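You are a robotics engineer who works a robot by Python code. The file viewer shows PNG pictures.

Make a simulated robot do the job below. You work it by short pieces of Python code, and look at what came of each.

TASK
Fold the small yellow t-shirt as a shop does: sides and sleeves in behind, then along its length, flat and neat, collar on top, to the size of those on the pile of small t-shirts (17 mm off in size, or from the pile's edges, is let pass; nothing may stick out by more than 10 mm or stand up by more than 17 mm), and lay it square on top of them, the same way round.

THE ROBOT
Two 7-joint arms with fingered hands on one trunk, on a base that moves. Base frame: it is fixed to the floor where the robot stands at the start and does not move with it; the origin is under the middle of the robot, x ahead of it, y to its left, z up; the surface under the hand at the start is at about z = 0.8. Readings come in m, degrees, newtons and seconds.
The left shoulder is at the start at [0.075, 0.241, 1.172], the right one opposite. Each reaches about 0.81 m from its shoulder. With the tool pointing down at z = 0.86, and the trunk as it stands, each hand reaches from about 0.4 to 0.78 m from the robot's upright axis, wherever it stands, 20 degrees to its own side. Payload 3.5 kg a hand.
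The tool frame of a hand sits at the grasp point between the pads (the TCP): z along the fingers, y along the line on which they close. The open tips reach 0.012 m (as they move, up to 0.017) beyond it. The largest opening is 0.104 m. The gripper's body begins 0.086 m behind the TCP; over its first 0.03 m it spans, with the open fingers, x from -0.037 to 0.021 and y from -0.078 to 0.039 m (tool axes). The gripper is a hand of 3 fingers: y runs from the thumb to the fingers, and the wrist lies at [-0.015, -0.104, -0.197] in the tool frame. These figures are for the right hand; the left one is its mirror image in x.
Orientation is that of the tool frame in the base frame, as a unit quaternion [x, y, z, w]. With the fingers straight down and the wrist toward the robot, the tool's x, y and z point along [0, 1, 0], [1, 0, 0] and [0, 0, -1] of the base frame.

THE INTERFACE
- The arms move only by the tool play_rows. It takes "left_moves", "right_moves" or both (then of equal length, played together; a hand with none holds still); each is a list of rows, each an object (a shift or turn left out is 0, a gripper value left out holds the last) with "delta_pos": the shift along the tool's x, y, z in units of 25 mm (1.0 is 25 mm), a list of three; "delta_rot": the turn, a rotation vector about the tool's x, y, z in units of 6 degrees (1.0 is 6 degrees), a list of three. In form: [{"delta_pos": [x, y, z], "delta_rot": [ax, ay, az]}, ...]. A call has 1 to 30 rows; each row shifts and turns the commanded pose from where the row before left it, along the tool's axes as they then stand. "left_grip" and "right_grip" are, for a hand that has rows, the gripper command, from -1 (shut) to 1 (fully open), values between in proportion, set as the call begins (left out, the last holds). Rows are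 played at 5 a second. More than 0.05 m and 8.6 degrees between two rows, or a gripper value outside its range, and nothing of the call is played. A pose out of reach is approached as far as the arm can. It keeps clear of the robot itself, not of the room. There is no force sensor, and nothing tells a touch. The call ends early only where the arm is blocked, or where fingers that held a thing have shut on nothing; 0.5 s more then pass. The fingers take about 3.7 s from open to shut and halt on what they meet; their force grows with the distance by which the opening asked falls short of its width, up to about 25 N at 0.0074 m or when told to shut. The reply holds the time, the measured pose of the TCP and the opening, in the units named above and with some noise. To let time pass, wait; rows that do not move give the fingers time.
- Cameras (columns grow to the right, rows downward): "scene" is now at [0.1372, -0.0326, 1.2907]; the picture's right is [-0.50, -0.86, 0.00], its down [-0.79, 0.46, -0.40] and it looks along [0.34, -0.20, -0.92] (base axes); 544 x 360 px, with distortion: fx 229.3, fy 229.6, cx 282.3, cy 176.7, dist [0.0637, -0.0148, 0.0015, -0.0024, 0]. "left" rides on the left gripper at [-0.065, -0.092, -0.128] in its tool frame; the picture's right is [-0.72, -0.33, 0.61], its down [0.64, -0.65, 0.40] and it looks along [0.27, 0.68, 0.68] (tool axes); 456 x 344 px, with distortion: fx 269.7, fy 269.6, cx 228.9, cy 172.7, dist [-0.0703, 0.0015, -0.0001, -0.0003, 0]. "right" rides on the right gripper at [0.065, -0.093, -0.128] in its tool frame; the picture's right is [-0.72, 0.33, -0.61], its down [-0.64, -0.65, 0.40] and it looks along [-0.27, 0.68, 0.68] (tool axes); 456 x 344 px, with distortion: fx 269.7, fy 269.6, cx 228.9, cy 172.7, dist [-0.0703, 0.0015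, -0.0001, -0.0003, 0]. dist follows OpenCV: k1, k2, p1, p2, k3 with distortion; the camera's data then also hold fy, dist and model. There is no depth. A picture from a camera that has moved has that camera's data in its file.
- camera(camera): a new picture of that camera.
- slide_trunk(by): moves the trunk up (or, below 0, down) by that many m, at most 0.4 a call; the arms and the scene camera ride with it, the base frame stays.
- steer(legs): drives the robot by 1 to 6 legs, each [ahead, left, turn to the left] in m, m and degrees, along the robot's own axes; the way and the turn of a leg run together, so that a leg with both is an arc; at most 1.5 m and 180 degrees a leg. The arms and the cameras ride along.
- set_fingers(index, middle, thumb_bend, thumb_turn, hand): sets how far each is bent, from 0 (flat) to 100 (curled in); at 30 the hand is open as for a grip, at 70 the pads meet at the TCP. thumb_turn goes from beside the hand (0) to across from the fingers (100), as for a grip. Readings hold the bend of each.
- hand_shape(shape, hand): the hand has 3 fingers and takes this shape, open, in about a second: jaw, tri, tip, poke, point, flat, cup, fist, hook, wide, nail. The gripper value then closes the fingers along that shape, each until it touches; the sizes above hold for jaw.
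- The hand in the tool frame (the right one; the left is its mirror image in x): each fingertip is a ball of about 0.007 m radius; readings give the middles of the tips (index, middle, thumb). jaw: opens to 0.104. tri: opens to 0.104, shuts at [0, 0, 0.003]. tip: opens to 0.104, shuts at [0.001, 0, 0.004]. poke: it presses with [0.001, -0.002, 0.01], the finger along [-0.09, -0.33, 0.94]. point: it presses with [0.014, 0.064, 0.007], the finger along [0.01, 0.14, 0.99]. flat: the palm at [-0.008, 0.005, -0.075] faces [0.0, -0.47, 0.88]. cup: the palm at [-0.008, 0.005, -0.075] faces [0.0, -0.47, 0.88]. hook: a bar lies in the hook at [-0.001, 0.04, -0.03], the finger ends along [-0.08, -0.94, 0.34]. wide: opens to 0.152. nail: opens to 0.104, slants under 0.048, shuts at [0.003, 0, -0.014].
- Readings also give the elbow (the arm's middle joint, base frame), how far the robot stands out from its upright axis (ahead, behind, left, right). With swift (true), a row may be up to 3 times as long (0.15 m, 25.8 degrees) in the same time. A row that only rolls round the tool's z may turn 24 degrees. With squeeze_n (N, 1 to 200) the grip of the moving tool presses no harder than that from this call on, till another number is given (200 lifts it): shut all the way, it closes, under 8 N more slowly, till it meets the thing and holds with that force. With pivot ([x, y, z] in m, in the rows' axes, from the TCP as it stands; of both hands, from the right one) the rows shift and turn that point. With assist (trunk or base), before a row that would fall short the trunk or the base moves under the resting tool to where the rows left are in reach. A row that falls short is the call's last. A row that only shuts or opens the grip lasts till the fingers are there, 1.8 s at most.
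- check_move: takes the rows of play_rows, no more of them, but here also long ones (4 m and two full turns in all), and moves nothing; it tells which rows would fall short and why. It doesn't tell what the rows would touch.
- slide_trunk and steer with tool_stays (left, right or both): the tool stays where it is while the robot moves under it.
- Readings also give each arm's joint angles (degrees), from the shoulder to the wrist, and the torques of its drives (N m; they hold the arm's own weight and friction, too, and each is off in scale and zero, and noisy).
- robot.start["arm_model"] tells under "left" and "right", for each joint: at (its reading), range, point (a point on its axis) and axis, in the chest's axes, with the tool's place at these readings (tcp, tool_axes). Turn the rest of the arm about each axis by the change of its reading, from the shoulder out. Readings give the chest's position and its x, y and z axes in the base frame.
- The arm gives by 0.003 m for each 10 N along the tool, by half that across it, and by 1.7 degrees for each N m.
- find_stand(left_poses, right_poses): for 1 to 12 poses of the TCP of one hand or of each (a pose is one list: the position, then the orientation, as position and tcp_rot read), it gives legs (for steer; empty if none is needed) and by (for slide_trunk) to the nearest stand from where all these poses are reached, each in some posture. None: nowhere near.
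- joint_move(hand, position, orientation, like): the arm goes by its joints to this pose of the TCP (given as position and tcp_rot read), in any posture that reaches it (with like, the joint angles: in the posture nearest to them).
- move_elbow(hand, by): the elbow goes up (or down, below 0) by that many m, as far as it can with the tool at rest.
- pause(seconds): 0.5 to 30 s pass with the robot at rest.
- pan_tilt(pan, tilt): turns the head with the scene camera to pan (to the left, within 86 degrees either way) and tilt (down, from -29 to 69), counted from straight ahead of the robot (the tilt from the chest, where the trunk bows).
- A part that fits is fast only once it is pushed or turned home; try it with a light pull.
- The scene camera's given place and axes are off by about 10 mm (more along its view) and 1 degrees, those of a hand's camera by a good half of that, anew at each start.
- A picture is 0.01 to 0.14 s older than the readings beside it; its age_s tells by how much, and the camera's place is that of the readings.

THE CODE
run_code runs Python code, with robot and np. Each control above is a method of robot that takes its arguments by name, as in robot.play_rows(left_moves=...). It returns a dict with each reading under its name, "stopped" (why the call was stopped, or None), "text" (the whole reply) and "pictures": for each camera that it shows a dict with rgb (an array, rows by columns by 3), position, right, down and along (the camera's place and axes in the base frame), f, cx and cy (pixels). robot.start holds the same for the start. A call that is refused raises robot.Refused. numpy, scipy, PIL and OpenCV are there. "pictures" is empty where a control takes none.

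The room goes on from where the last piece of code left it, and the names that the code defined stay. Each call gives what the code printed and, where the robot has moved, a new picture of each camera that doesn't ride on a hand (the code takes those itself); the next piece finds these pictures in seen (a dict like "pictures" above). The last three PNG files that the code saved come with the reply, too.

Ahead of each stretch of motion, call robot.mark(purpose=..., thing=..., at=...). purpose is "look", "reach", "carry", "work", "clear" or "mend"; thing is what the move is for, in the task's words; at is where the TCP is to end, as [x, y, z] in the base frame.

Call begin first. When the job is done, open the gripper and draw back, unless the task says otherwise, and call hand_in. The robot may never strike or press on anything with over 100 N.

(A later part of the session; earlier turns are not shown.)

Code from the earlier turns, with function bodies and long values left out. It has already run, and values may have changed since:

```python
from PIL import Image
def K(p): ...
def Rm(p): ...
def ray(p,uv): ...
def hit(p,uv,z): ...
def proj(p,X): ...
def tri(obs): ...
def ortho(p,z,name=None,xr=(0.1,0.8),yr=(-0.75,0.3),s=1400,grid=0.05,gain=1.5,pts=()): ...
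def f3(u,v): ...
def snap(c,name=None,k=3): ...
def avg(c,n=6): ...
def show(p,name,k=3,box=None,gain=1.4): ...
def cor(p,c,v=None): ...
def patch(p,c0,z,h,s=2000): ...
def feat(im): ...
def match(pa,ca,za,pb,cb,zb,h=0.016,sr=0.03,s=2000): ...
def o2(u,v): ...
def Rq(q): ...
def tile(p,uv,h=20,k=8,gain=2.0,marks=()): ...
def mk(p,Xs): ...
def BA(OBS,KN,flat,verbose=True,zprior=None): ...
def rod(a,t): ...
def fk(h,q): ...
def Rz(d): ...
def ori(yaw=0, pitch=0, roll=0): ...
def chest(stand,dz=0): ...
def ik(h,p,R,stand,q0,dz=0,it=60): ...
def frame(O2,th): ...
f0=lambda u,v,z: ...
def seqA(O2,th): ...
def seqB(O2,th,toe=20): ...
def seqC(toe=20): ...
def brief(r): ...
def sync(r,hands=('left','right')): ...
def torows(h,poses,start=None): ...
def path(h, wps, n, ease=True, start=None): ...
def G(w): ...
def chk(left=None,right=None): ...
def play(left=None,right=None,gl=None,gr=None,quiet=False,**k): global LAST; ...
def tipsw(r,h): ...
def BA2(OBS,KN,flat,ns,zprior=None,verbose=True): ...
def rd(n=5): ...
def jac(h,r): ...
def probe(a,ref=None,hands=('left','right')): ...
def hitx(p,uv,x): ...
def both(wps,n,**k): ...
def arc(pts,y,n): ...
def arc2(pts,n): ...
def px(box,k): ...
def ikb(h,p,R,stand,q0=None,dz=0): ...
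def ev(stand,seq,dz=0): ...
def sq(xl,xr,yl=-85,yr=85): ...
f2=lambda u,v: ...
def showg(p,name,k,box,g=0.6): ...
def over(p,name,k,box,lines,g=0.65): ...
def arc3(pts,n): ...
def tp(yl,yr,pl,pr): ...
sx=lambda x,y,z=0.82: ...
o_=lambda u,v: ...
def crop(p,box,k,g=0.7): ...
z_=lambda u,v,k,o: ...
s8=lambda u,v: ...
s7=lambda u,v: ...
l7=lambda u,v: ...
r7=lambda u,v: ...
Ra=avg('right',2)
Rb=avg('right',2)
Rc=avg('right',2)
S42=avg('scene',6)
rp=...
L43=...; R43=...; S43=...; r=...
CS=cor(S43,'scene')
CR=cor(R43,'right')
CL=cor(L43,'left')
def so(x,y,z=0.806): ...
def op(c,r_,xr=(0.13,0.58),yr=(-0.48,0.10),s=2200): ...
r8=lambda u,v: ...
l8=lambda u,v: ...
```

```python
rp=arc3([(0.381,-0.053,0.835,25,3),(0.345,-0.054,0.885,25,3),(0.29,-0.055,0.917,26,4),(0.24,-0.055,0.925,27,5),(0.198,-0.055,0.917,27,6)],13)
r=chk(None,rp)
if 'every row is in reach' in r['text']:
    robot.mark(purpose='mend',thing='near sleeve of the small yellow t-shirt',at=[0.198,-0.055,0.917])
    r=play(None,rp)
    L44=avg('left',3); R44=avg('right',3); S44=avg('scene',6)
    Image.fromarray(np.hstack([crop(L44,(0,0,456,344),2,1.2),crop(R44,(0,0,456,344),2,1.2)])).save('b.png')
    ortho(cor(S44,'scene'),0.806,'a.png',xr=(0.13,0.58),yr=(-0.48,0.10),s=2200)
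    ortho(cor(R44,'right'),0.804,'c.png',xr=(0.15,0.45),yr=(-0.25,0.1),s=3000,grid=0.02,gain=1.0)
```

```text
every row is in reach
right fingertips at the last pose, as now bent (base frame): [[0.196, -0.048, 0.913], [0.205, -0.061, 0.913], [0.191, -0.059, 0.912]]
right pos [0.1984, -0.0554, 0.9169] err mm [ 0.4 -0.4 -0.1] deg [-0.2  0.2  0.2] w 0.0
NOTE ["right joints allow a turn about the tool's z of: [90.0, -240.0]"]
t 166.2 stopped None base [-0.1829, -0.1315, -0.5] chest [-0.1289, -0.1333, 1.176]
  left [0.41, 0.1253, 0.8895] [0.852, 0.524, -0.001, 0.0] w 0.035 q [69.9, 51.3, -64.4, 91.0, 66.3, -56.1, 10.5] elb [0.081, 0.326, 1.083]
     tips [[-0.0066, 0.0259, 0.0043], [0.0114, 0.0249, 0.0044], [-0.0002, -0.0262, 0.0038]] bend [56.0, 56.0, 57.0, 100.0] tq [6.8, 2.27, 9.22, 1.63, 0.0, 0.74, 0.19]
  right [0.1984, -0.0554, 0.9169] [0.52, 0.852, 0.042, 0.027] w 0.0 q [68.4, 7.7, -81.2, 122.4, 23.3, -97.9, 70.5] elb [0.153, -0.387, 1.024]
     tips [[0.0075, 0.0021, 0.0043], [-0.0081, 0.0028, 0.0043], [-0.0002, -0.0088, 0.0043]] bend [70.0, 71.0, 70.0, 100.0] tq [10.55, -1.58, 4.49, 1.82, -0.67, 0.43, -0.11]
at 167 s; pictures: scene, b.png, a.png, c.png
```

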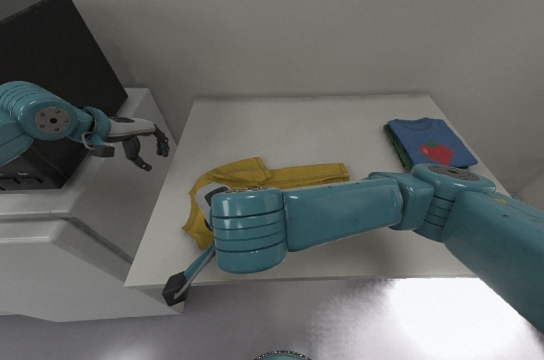

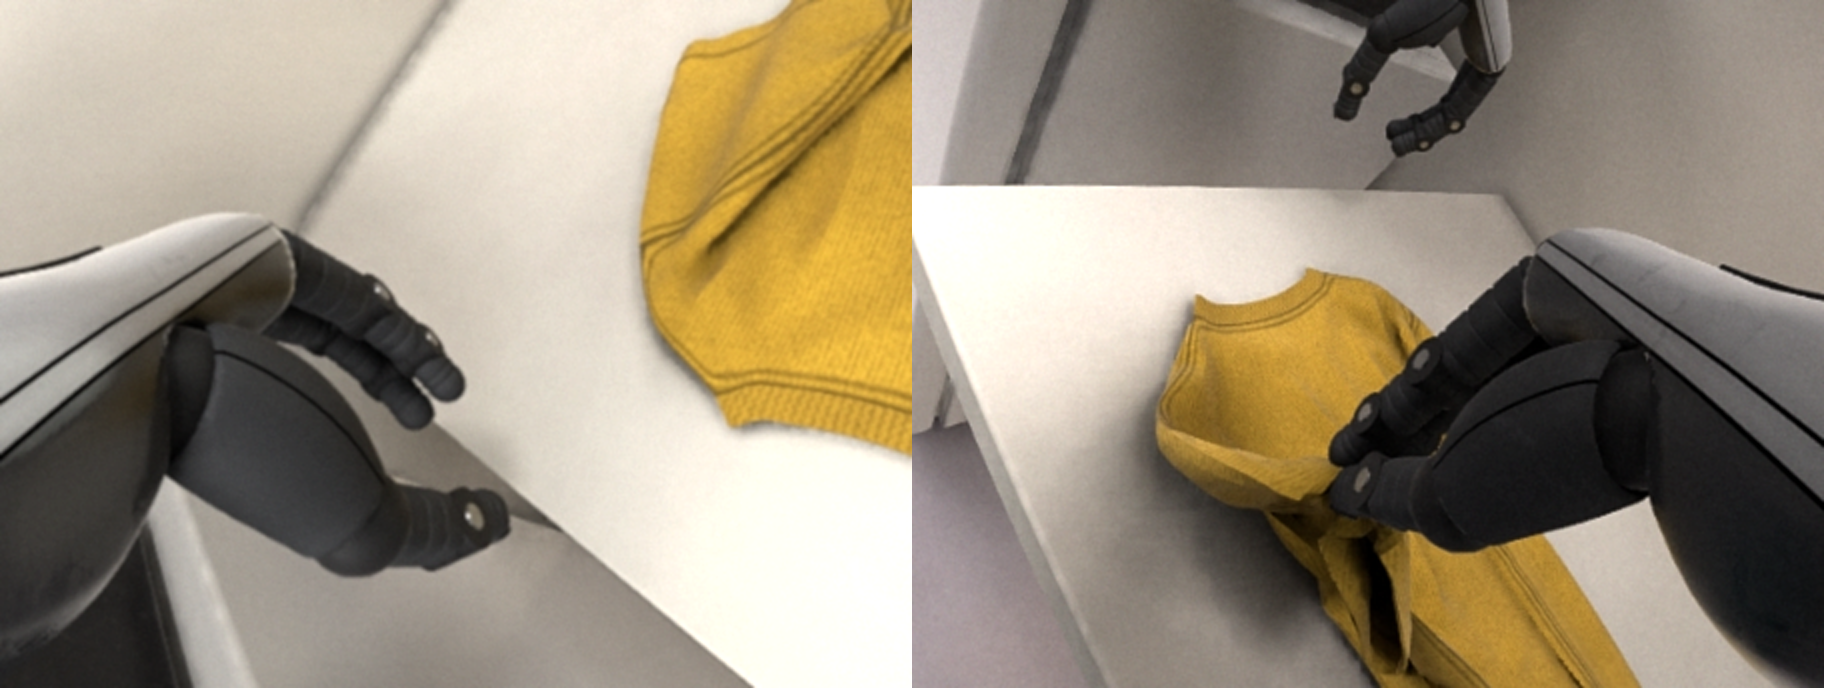

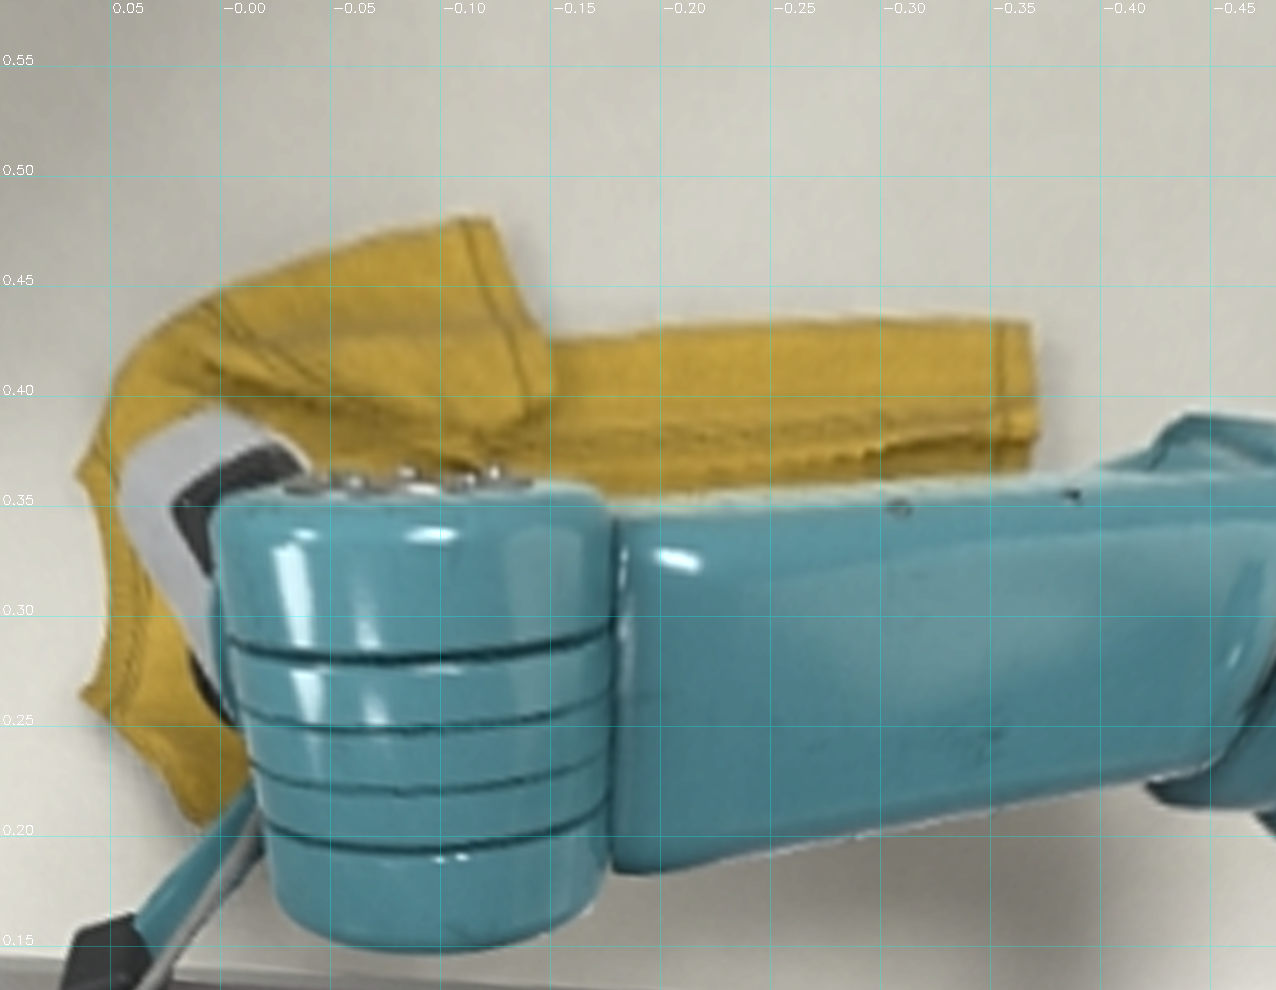

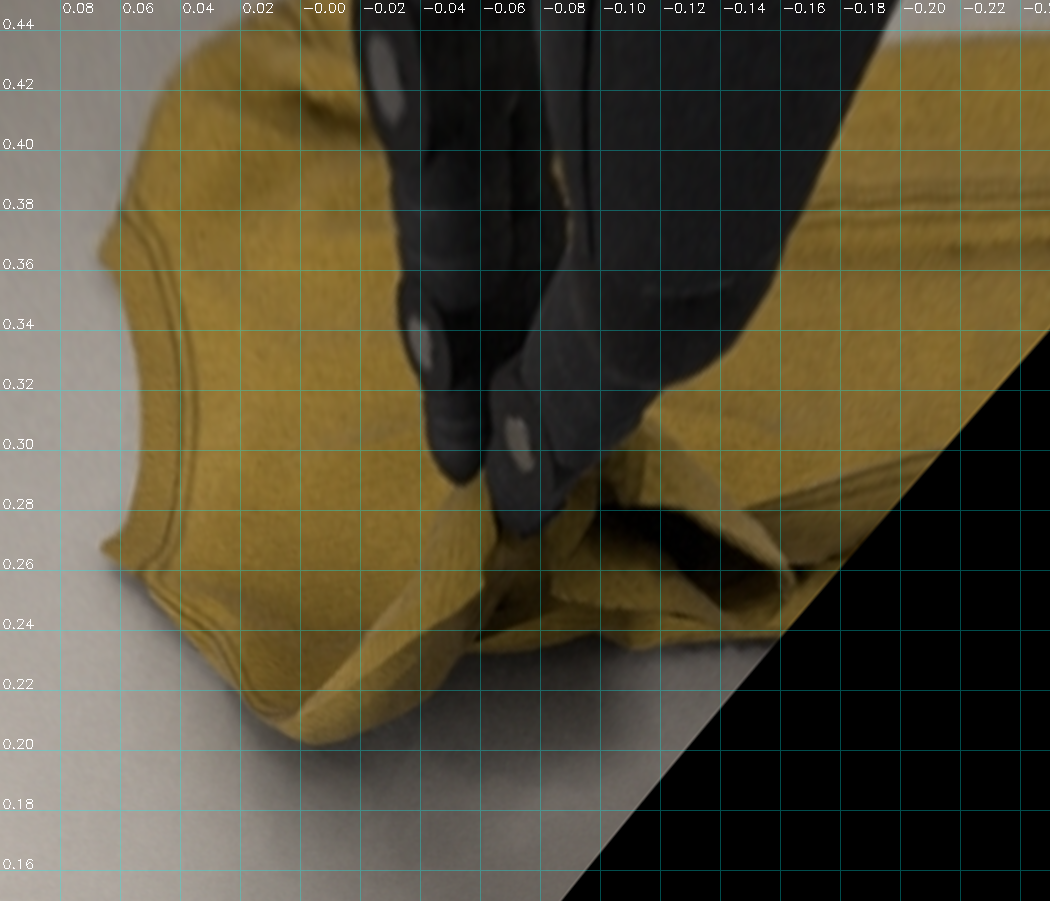

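```python
rp=arc3([(0.198,-0.055,0.917,27,6),(0.245,-0.055,0.917,27,5),(0.29,-0.056,0.902,26,4),(0.323,-0.057,0.868,25,3),(0.336,-0.057,0.836,25,3)],12)
robot.mark(purpose='work',thing='near sleeve of the small yellow t-shirt',at=[0.336,-0.057,0.836])
r=play(None,rp,quiet=True)
L45=avg('left',3); R45=avg('right',3); S45=avg('scene',6)
Image.fromarray(np.hstack([crop(L45,(0,0,456,344),2,1.2),crop(R45,(0,0,456,344),2,1.2)])).save('b.png')
ortho(cor(S45,'scene'),0.806,'a.png',xr=(0.13,0.58),yr=(-0.48,0.10),s=2200)
```

```text
right pos [0.3369, -0.0569, 0.8352] err mm [ 0.9  0.1 -0.8] deg [-0.1 -0.1 -0.1] w 0.0
NOTE ["right joints allow a turn about the tool's z of: [80.0, -100.0]"]
at 169 s; pictures: scene, b.png, a.png
```

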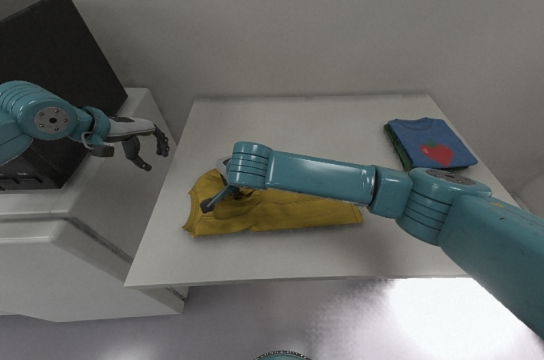

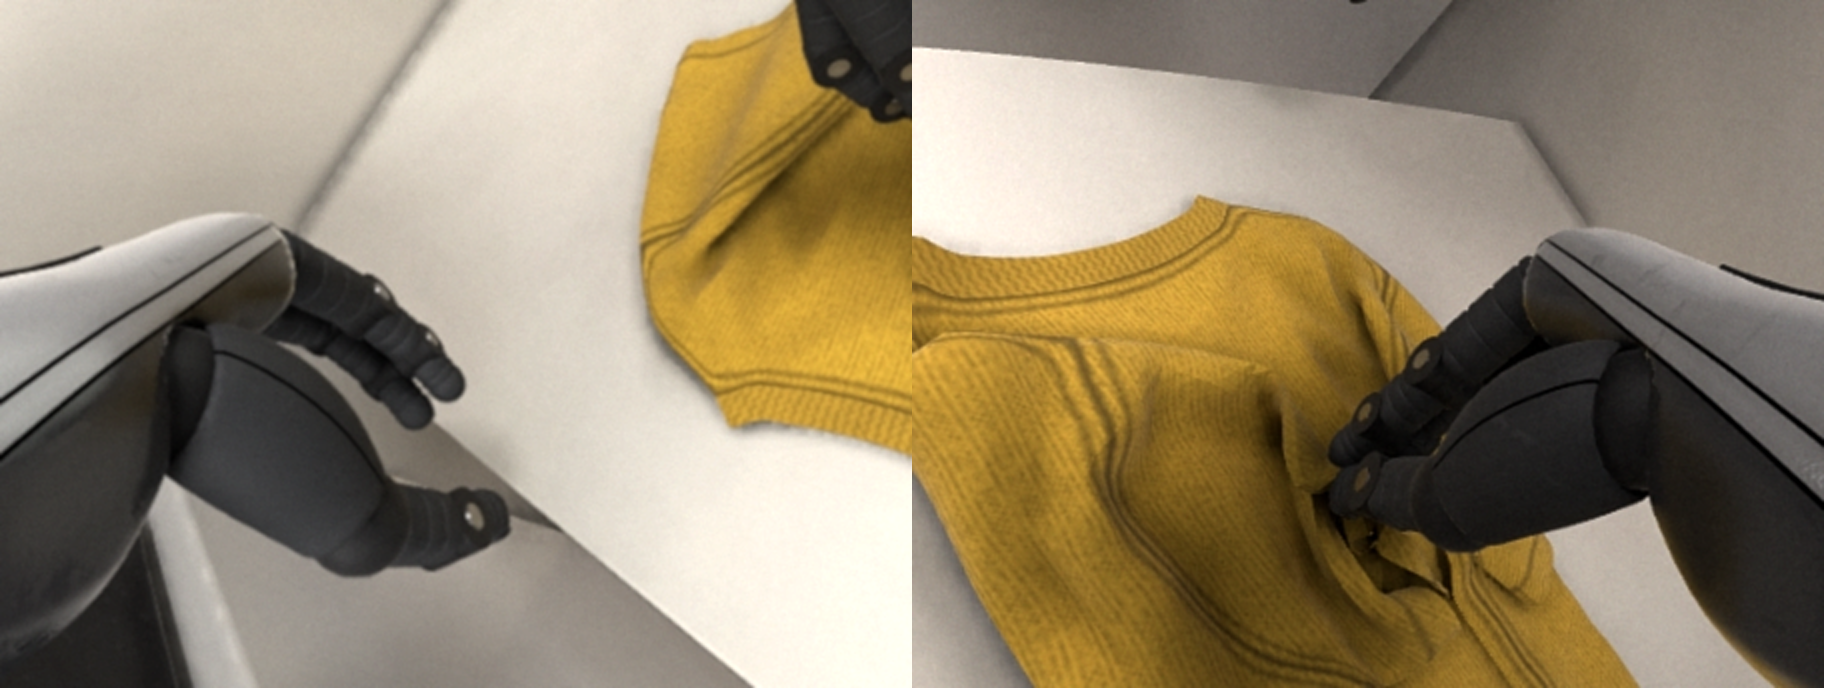

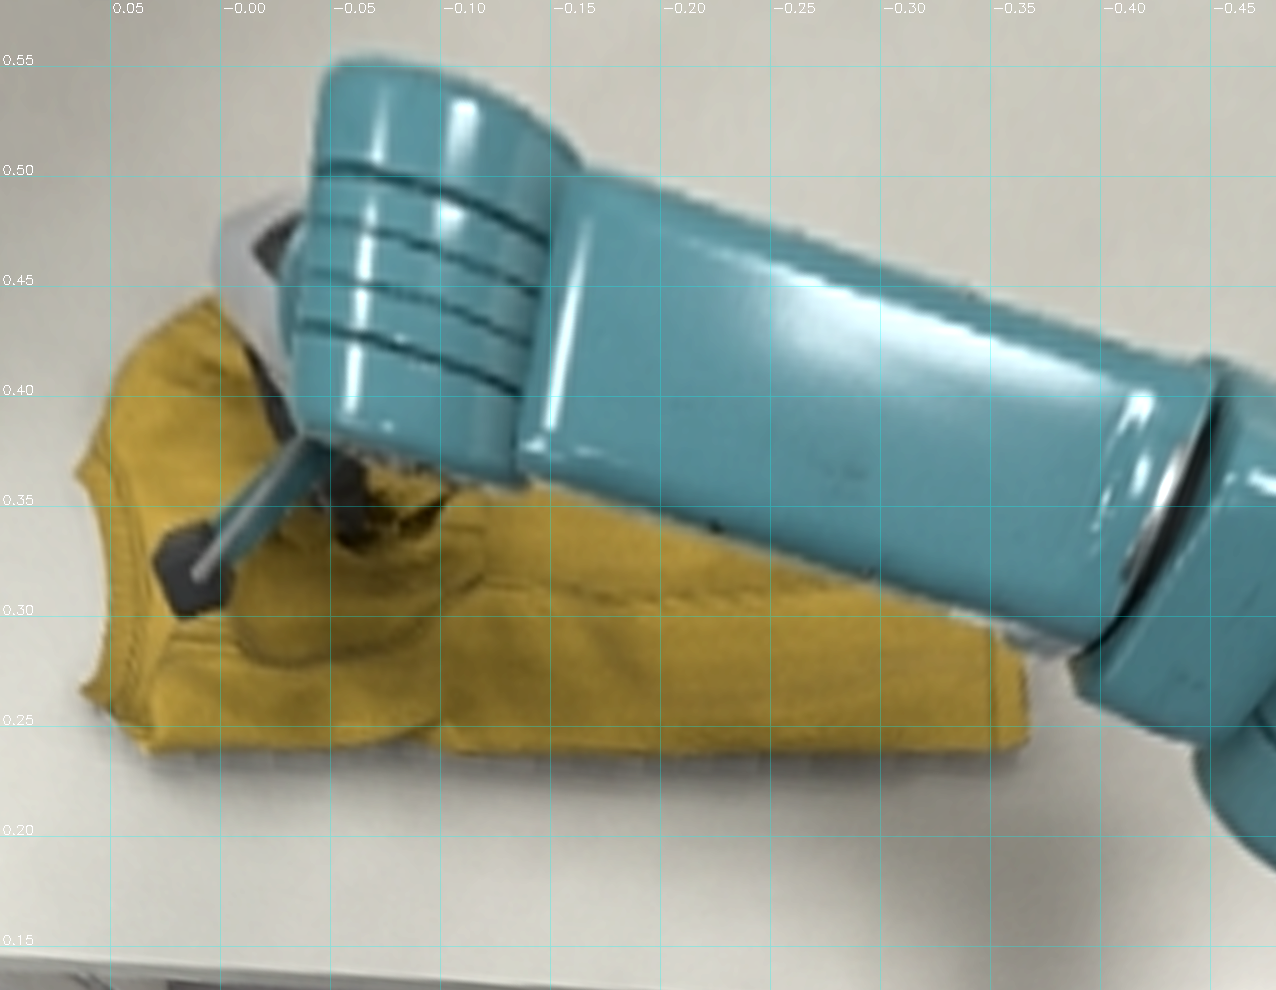

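```python
rp=arc3([(0.336,-0.057,0.836,25,3),(0.338,-0.057,0.828,25,6),(0.354,-0.054,0.827,24,10),(0.380,-0.050,0.829,23,13),(0.404,-0.050,0.838,22,13),(0.408,-0.075,0.872,20,8)],14)
rp+=path('right',[((0.395,-0.20,0.89),ori(14,4)),((0.375,-0.345,0.87),ori(5,0))],12,start=rp[-1])
r=chk(None,rp)
if 'every row is in reach' in r['text']:
    robot.mark(purpose='clear',thing='near sleeve of the small yellow t-shirt',at=[0.375,-0.345,0.87])
    r=play(None,rp,gr=G(0.03),quiet=True)
    L46=avg('left',3); R46=avg('right',4); S46=avg('scene',8)
    Image.fromarray(np.hstack([crop(L46,(0,0,456,344),2,1.2),crop(R46,(0,0,456,344),2,1.2)])).save('b.png')
    ortho(cor(S46,'scene'),0.806,'a.png',xr=(0.13,0.58),yr=(-0.48,0.10),s=2200)
```

```text
every row is in reach
right fingertips at the last pose, as now bent (base frame): [[0.376, -0.338, 0.866], [0.379, -0.353, 0.866], [0.366, -0.346, 0.865]]
right pos [0.3754, -0.3455, 0.8694] err mm [ 0.4 -0.5 -0.6] deg [-0.2 -0.   0.2] w 0.0307
NOTE ["right joints allow a turn about the tool's z of: [150.0, -130.0]"]
at 175 s; pictures: scene, b.png, a.png
```

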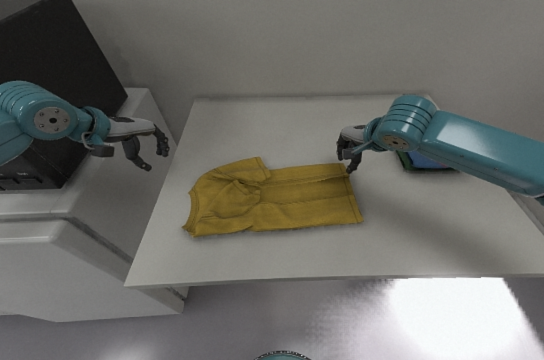

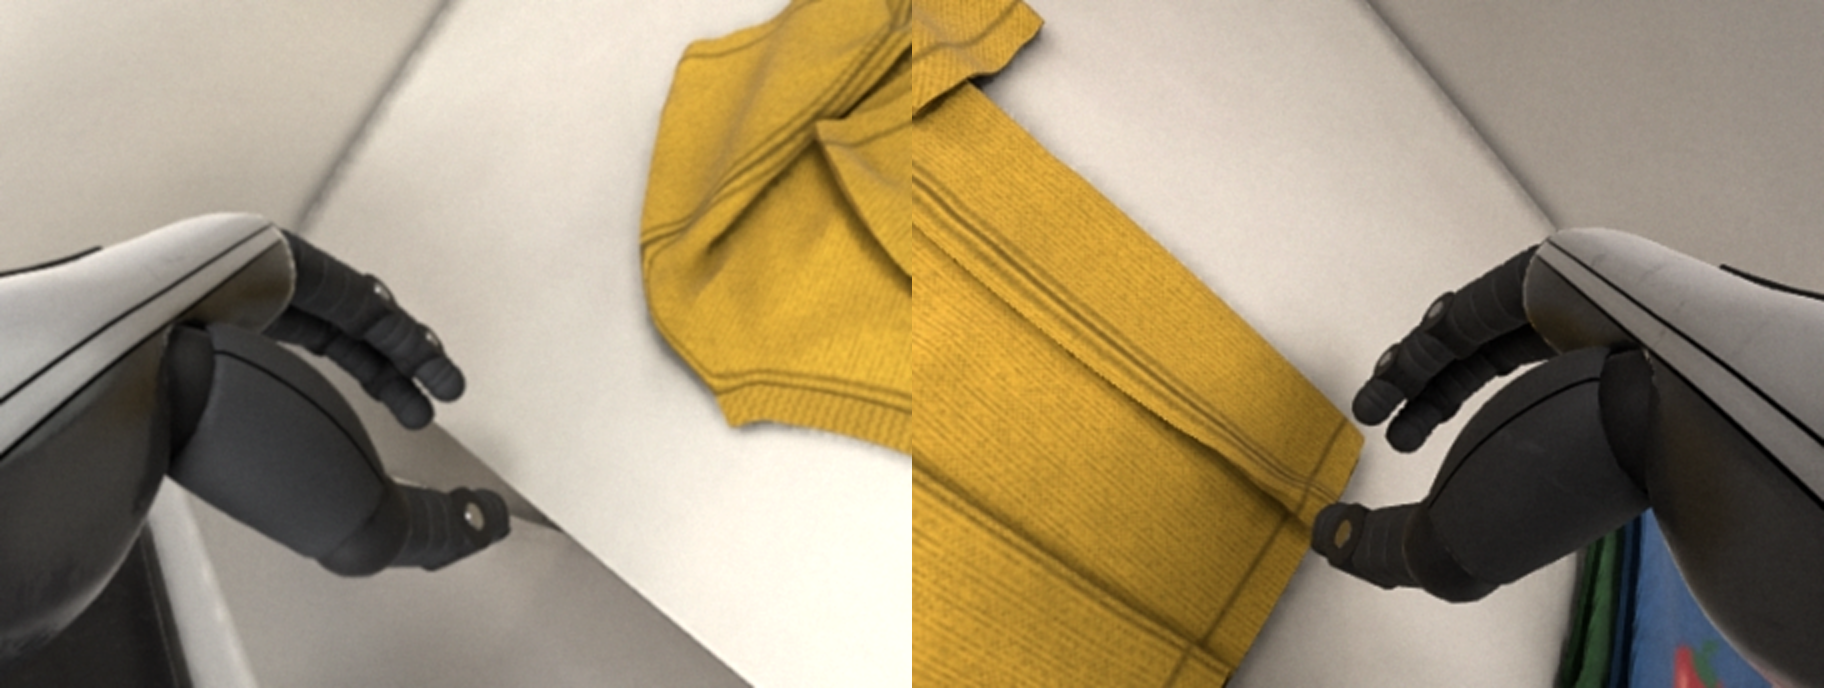

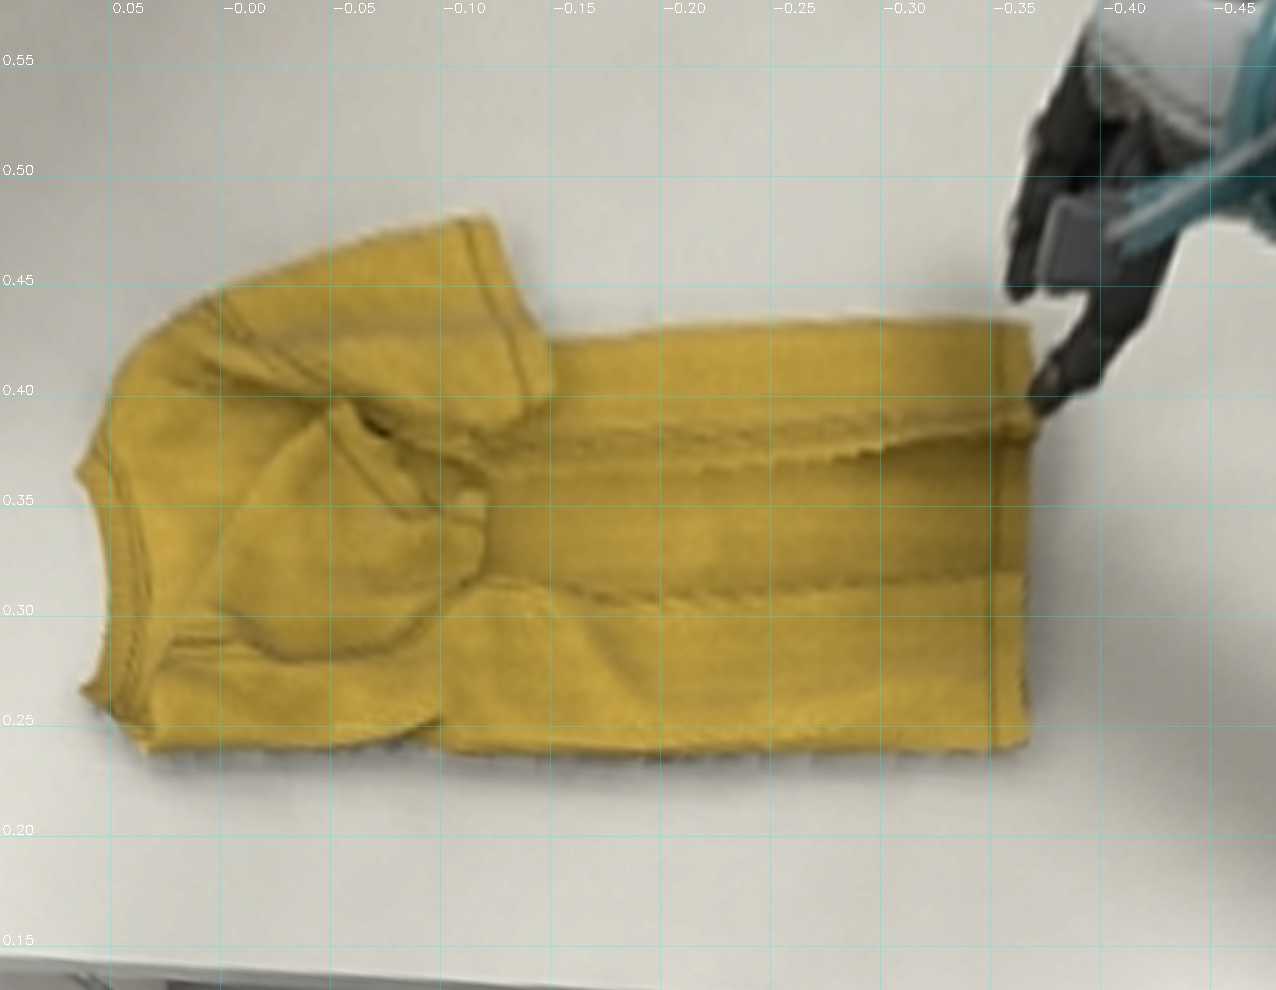

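```python
lp=path('left',[((0.44,0.02,0.888),ori(-24,-2)),((0.466,-0.085,0.865),ori(-21,-6)),((0.470,-0.100,0.838),ori(-20,-7))],13)
rp=path('right',[((0.382,-0.351,0.84),ori(0,3))],13)
r=chk(lp,rp)
if 'every row is in reach' in r['text']:
    robot.mark(purpose='reach',thing='far sleeve and side of the small yellow t-shirt',at=[0.470,-0.100,0.838])
    r=play(lp,rp,gl=G(0.030),gr=G(0.025)); probe(r)
    L47=avg('left',4); R47=avg('right',4)
    Image.fromarray(np.hstack([crop(L47,(0,0,456,344),2,1.2),crop(R47,(0,0,456,344),2,1.2)])).save('b.png')
    a=ortho(cor(L47,'left'),0.804,None,xr=(0.38,0.53),yr=(-0.18,-0.03),s=5000,grid=0.01,gain=1.0,pts=list(tipsw(r,'left')))
    b=ortho(cor(R47,'right'),0.812,None,xr=(0.31,0.46),yr=(-0.42,-0.27),s=5000,grid=0.01,gain=1.0,pts=list(tipsw(r,'right')))
    n=min(len(a),len(b)); Image.fromarray(np.hstack([a[:n],b[:n]])).save('c.png')
```

```text
every row is in reach
left fingertips at the last pose, as now bent (base frame): [[0.492, -0.115, 0.831], [0.497, -0.098, 0.831], [0.446, -0.091, 0.838]]
right fingertips at the last pose, as now bent (base frame): [[0.404, -0.345, 0.837], [0.405, -0.362, 0.837], [0.359, -0.351, 0.835]]
left pos [0.4701, -0.0997, 0.8374] err mm [ 0.1  0.3 -0.6] deg [-0.3 -0.  -0.2] w 0.0319
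right pos [0.3821, -0.3506, 0.839] err mm [ 0.1  0.4 -1. ] deg [0.2 0.1 0.2] w 0.024
NOTE ["left joints allow a turn about the tool's z of: [30.0, -50.0]", "right joints allow a turn about the tool's z of: [140.0, -130.0]"]
t 178.1 stopped None base [-0.1829, -0.1315, -0.5] chest [-0.1286, -0.1333, 1.1749]
  left [0.4701, -0.0997, 0.8374] [0.819, 0.571, -0.036, -0.048] w 0.0319 q [77.6, 6.0, -72.7, 50.7, 52.0, -59.8, 25.7] elb [0.177, 0.11, 1.07]
     tips [[-0.006, 0.0206, 0.004], [0.0111, 0.0219, 0.0038], [-0.0001, -0.023, 0.0017]] bend [59.0, 58.0, 57.0, 100.0] tq [9.23, -2.67, 6.4, 2.76, -0.16, 0.74, 0.2]
  right [0.3821, -0.3506, 0.839] [0.706, 0.708, 0.019, 0.017] w 0.024 q [62.8, 46.0, -69.3, 103.9, 31.2, -66.9, 60.4] elb [0.08, -0.573, 1.046]
     tips [[0.0056, 0.0201, 0.004], [-0.0109, 0.0202, 0.0038], [0.0004, -0.0199, 0.0027]] bend [60.0, 60.0, 61.0, 100.0] tq [11.86, 2.52, 5.21, 1.74, -0.43, 0.46, -0.01]
   left tipz [4.  3.8 1.7] tipy [ 20.6  21.9 -23. ] low [0.824  0.824  0.8315]
   right tipz [4.  3.8 2.7] tipy [ 20.1  20.2 -19.9] low [0.829  0.8292 0.8283]
at 178 s; pictures: scene, b.png, c.png
```

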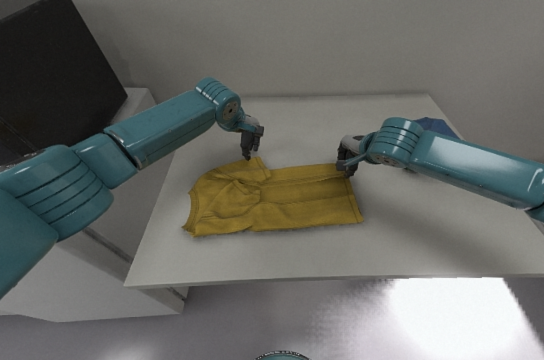

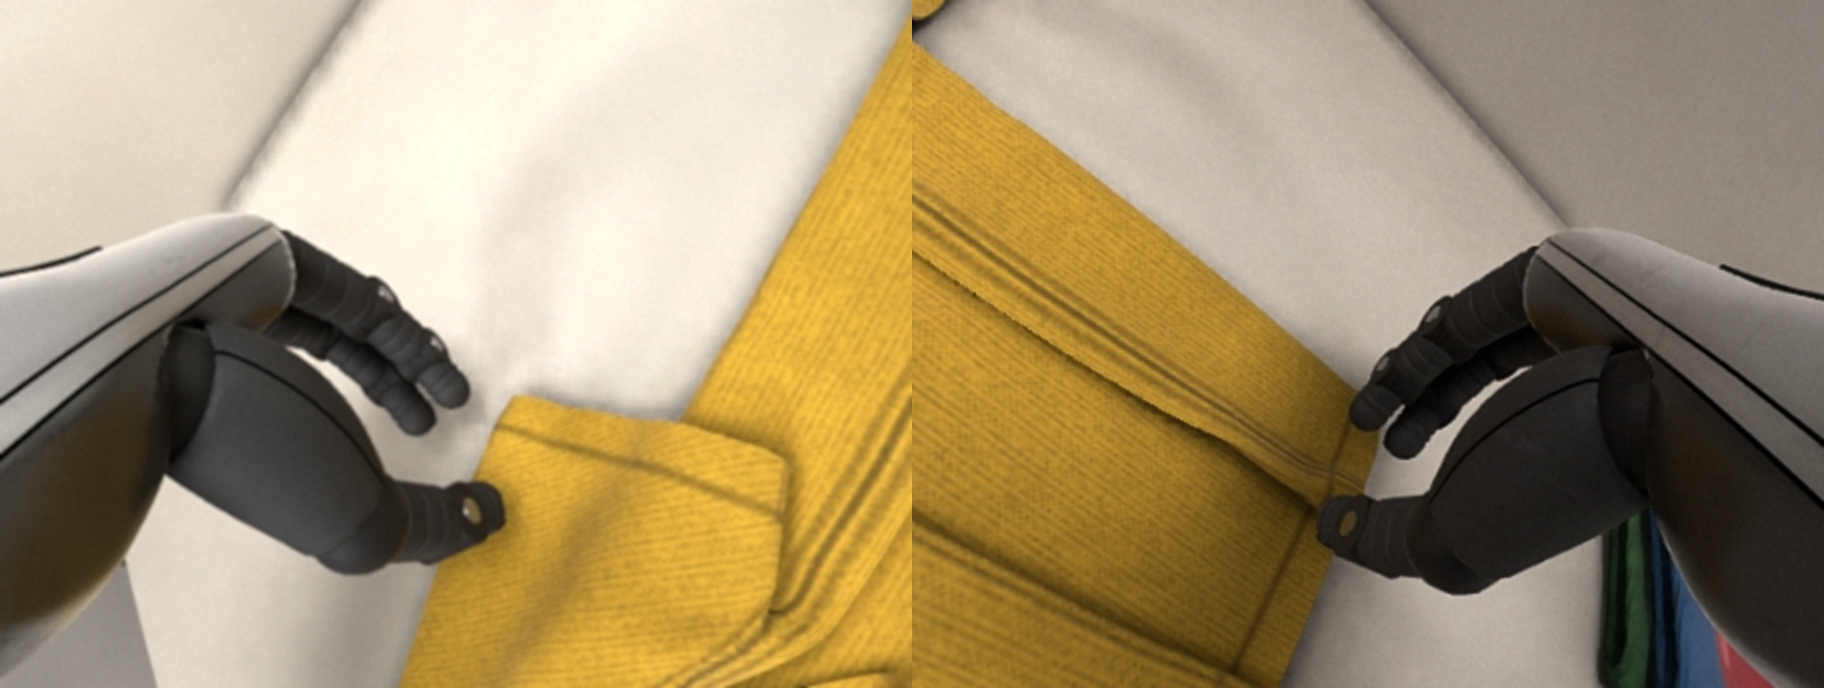

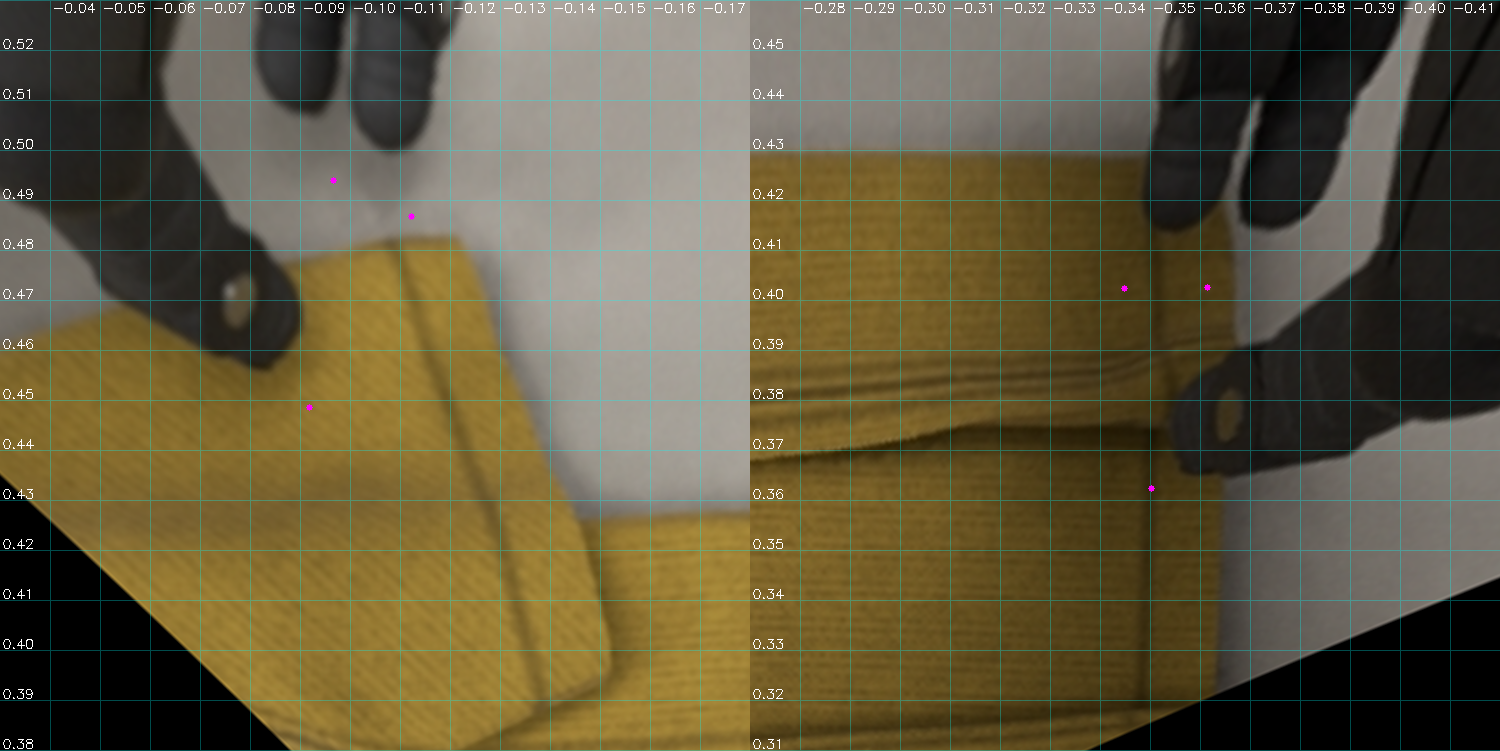

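```python
robot.mark(purpose='reach',thing='far sleeve and side of the small yellow t-shirt',at=[0.469,-0.100,0.8125])
r=play(path('left',[((0.473,-0.102,0.8142),ori(-20,-6))],5),path('right',[((0.382,-0.348,0.8168),ori(0,3))],5),quiet=True); probe(r)
La=avg('left',2); Ra=avg('right',2)
r=play(path('left',[((0.470,-0.101,0.8122),ori(-20,-5))],7,ease=False),path('right',[((0.383,-0.348,0.8168),ori(0,3))],7,ease=False),gl=-1,gr=-1,quiet=True); probe(r)
Lb=avg('left',2); Rb=avg('right',2)
r=play(path('left',[((0.470,-0.094,0.845),ori(-20,-3))],4),path('right',[((0.392,-0.349,0.84),ori(0,3))],4),quiet=True)
Lc=avg('left',2); Rc=avg('right',2)
Image.fromarray(np.vstack([np.hstack([crop(q,(140,100,400,344),2,1.0) for q in (La,Lb,Lc)]),np.hstack([crop(q,(60,100,320,344),2,1.0) for q in (Ra,Rb,Rc)])])).save('d.png')
S48=avg('scene',6); ortho(cor(S48,'scene'),0.806,'a.png',xr=(0.13,0.58),yr=(-0.48,0.10),s=2200)
```

```text
left pos [0.4729, -0.1019, 0.8141] err mm [-0.1  0.1 -0.1] deg [0.  0.2 0. ] w 0.0319
right pos [0.3826, -0.3481, 0.816] err mm [ 0.6 -0.1 -0.8] deg [0.2 0.1 0.2] w 0.024
NOTE ["left joints allow a turn about the tool's z of: [20.0, -40.0]", "right joints allow a turn about the tool's z of: [140.0, -130.0]"]
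   left tipz [4.  3.8 1.7] tipy [ 20.6  21.9 -23. ] low [0.8009 0.801  0.8079]
   right tipz [4.  3.8 2.7] tipy [ 20.1  20.2 -19.9] low [0.806  0.8062 0.8053]
left pos [0.4704, -0.1011, 0.8131] err mm [ 0.4 -0.1  0.9] deg [0.2 0.1 0. ] w 0.0
right pos [0.3832, -0.3477, 0.8165] err mm [ 0.2  0.3 -0.3] deg [0.2 0.1 0.2] w 0.0
NOTE ["left joints allow a turn about the tool's z of: [30.0, -50.0]", "right joints allow a turn about the tool's z of: [140.0, -120.0]"]
   left tipz [4.5 4.8 4.6] tipy [ 0.6  0.7 -7.7] low [0.8015 0.8013 0.8022]
   right tipz [4.8 3.9 3.9] tipy [ 3.   3.5 -7.7] low [0.8049 0.8057 0.8052]
left pos [0.4701, -0.0936, 0.8453] err mm [0.1 0.4 0.3] deg [-0.1  0.2 -0. ] w 0.0
right pos [0.392, -0.3489, 0.8396] err mm [ 0.   0.1 -0.4] deg [0.2 0.1 0.2] w 0.0
NOTE ["left joints allow a turn about the tool's z of: [40.0, -60.0]", "right joints allow a turn about the tool's z of: [130.0, -120.0]"]
at 185 s; pictures: scene, d.png, a.png
```

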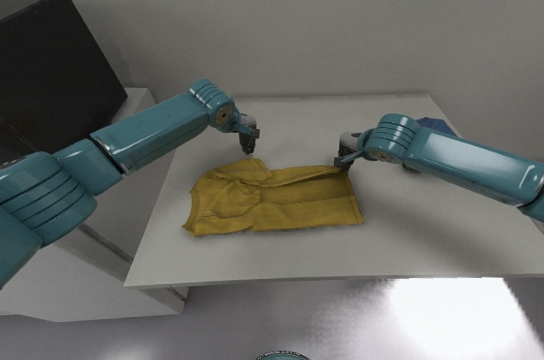

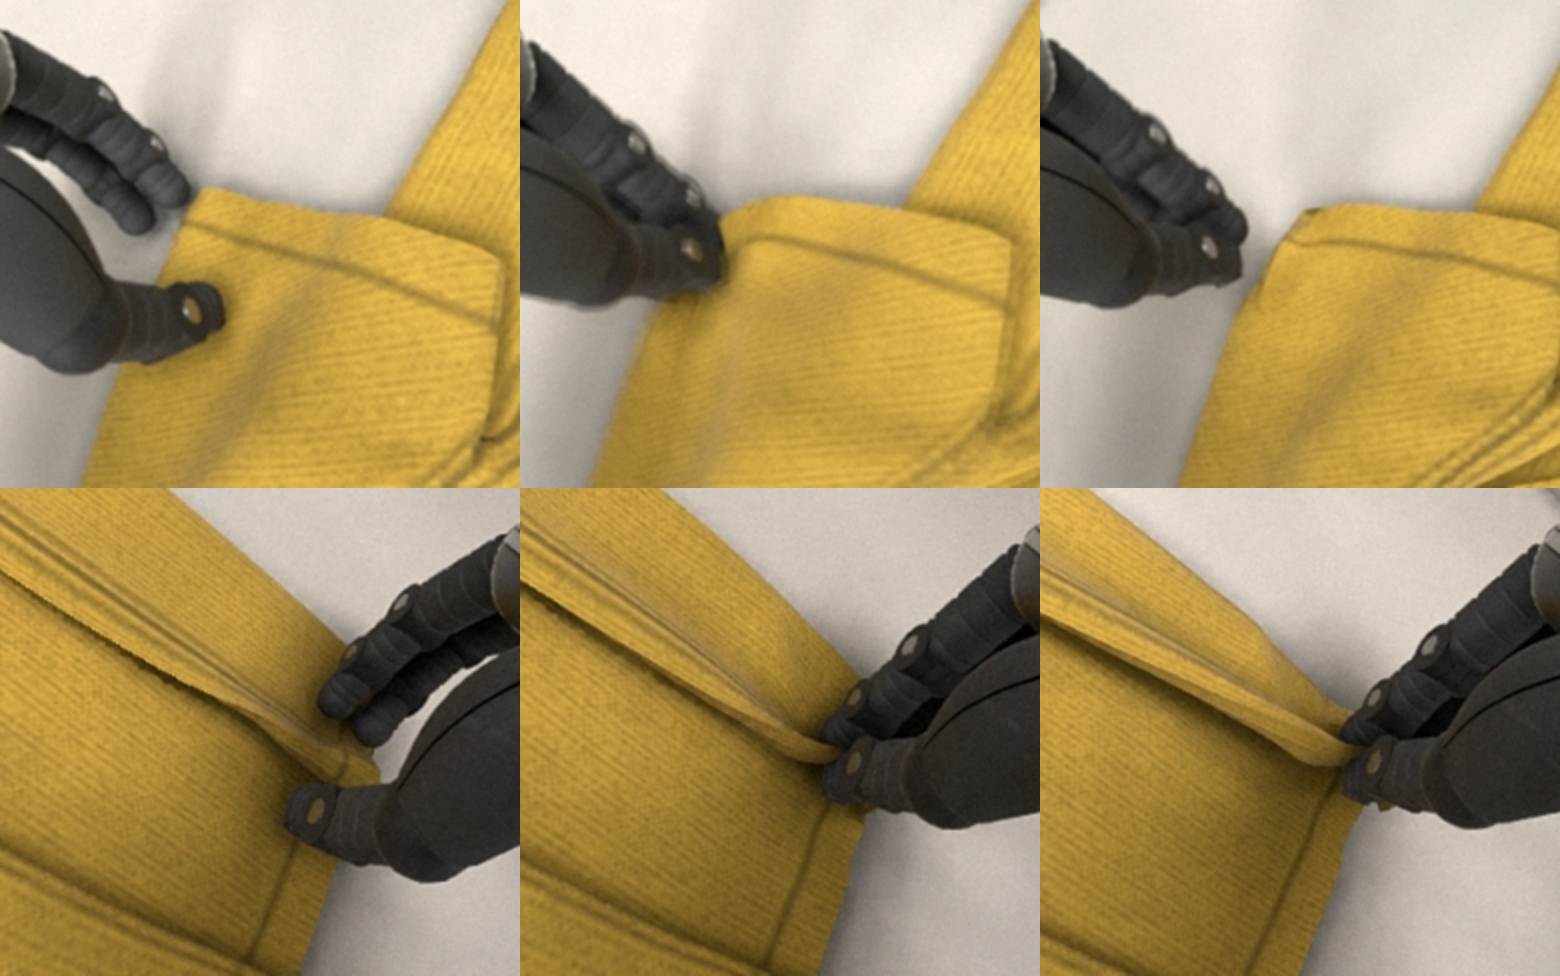

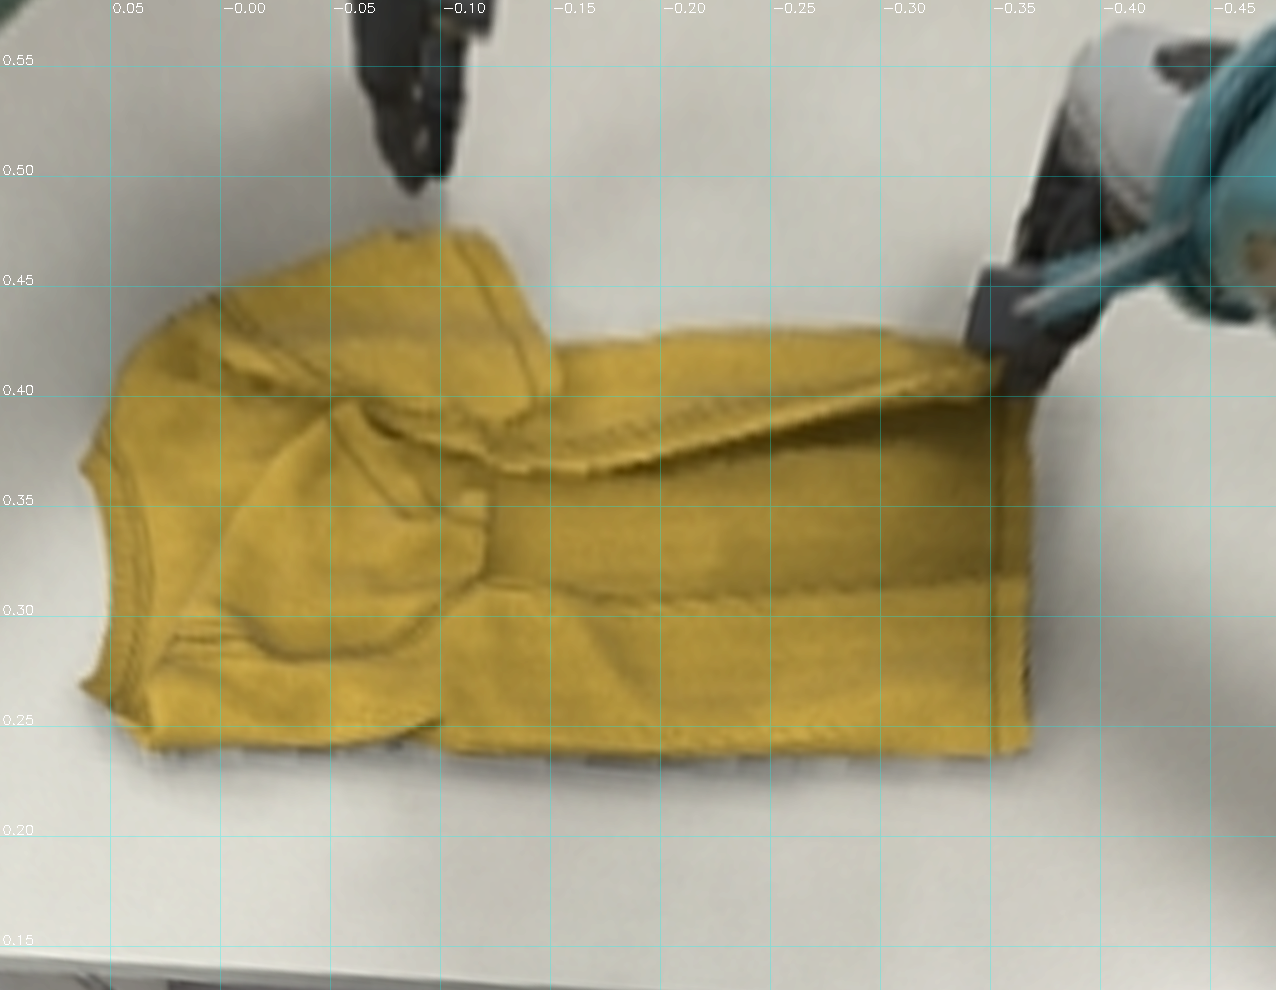

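```python
robot.mark(purpose='mend',thing='far sleeve of the small yellow t-shirt',at=[0.466,-0.098,0.8108])
r=play(path('left',[((0.467,-0.097,0.838),ori(-20,-1)),((0.466,-0.098,0.8110),ori(-20,-1))],8),None,gl=G(0.036),quiet=True); probe(r,hands=('left',))
La=avg('left',2)
Image.fromarray(crop(La,(100,60,456,344),3,1.0)).save('d.png')
```

```text
left pos [0.4665, -0.0981, 0.8127] err mm [ 0.5 -0.1  1.7] deg [-0.1  0.1  0.1] w 0.0362
NOTE ["left joints allow a turn about the tool's z of: [40.0, -60.0]"]
   left tipz [3.8 4.3 3.2] tipy [ 25.1  25.1 -27. ] low [0.8015 0.8009 0.803 ]
at 187 s; pictures: scene, d.png
```

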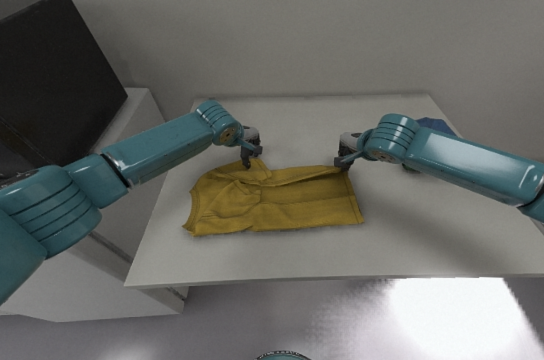

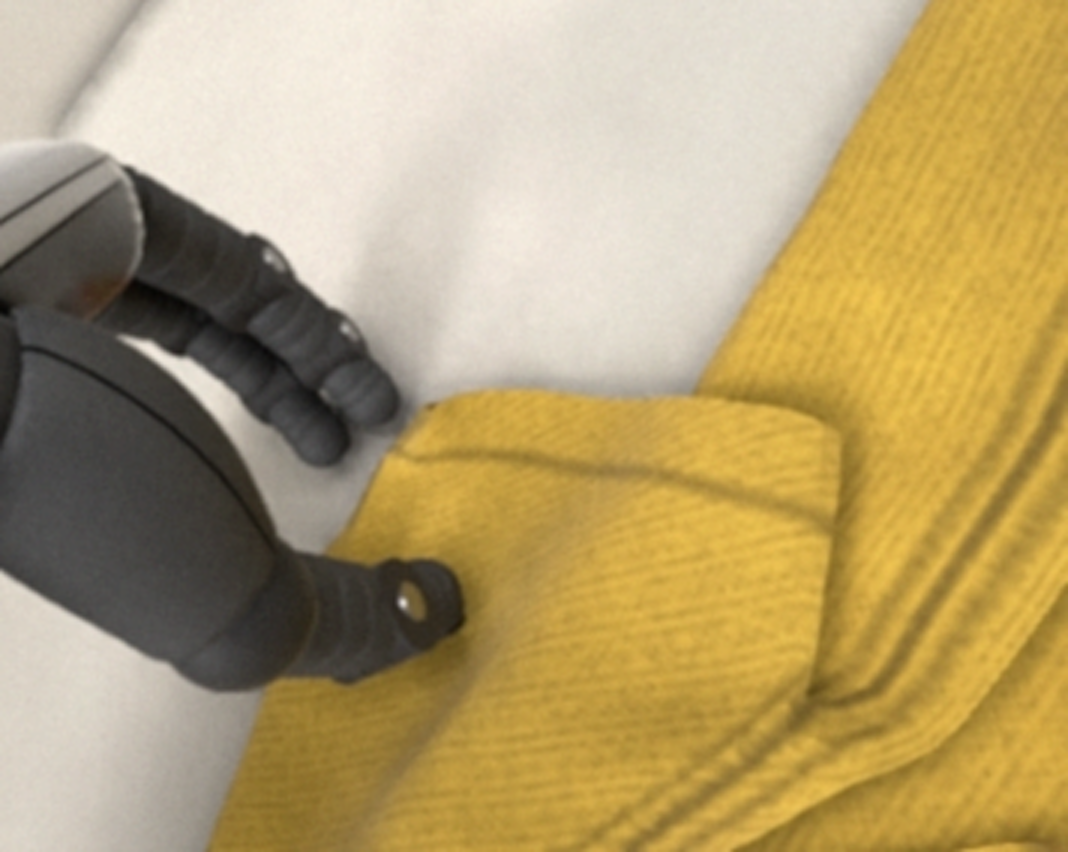

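```python
r=play(path('left',[((0.465,-0.098,0.8110),ori(-20,-1))],7,ease=False),None,gl=-1,quiet=True); probe(r,hands=('left',))
Lb=avg('left',2)
r=play(path('left',[((0.464,-0.091,0.845),ori(-20,0))],4),None,quiet=True)
Lc=avg('left',2)
Image.fromarray(np.hstack([crop(q,(140,100,400,344),3,1.0) for q in (Lb,Lc)])).save('e.png')
S48=avg('scene',6); ortho(cor(S48,'scene'),0.806,'a.png',xr=(0.13,0.58),yr=(-0.48,0.10),s=2200)
```

```text
left pos [0.4664, -0.0981, 0.8132] err mm [ 1.4 -0.1  2.2] deg [-0.1  0.1  0.1] w 0.0
NOTE ["left joints allow a turn about the tool's z of: [40.0, -60.0]"]
   left tipz [3.8 4.1 3.6] tipy [ 2.9  1.8 -8.3] low [0.8024 0.8021 0.8028]
left pos [0.4645, -0.0905, 0.8453] err mm [0.5 0.5 0.3] deg [0.3 0.  0. ] w 0.0
NOTE ["left joints allow a turn about the tool's z of: [50.0, -70.0]"]
at 192 s; pictures: scene, e.png, a.png
```

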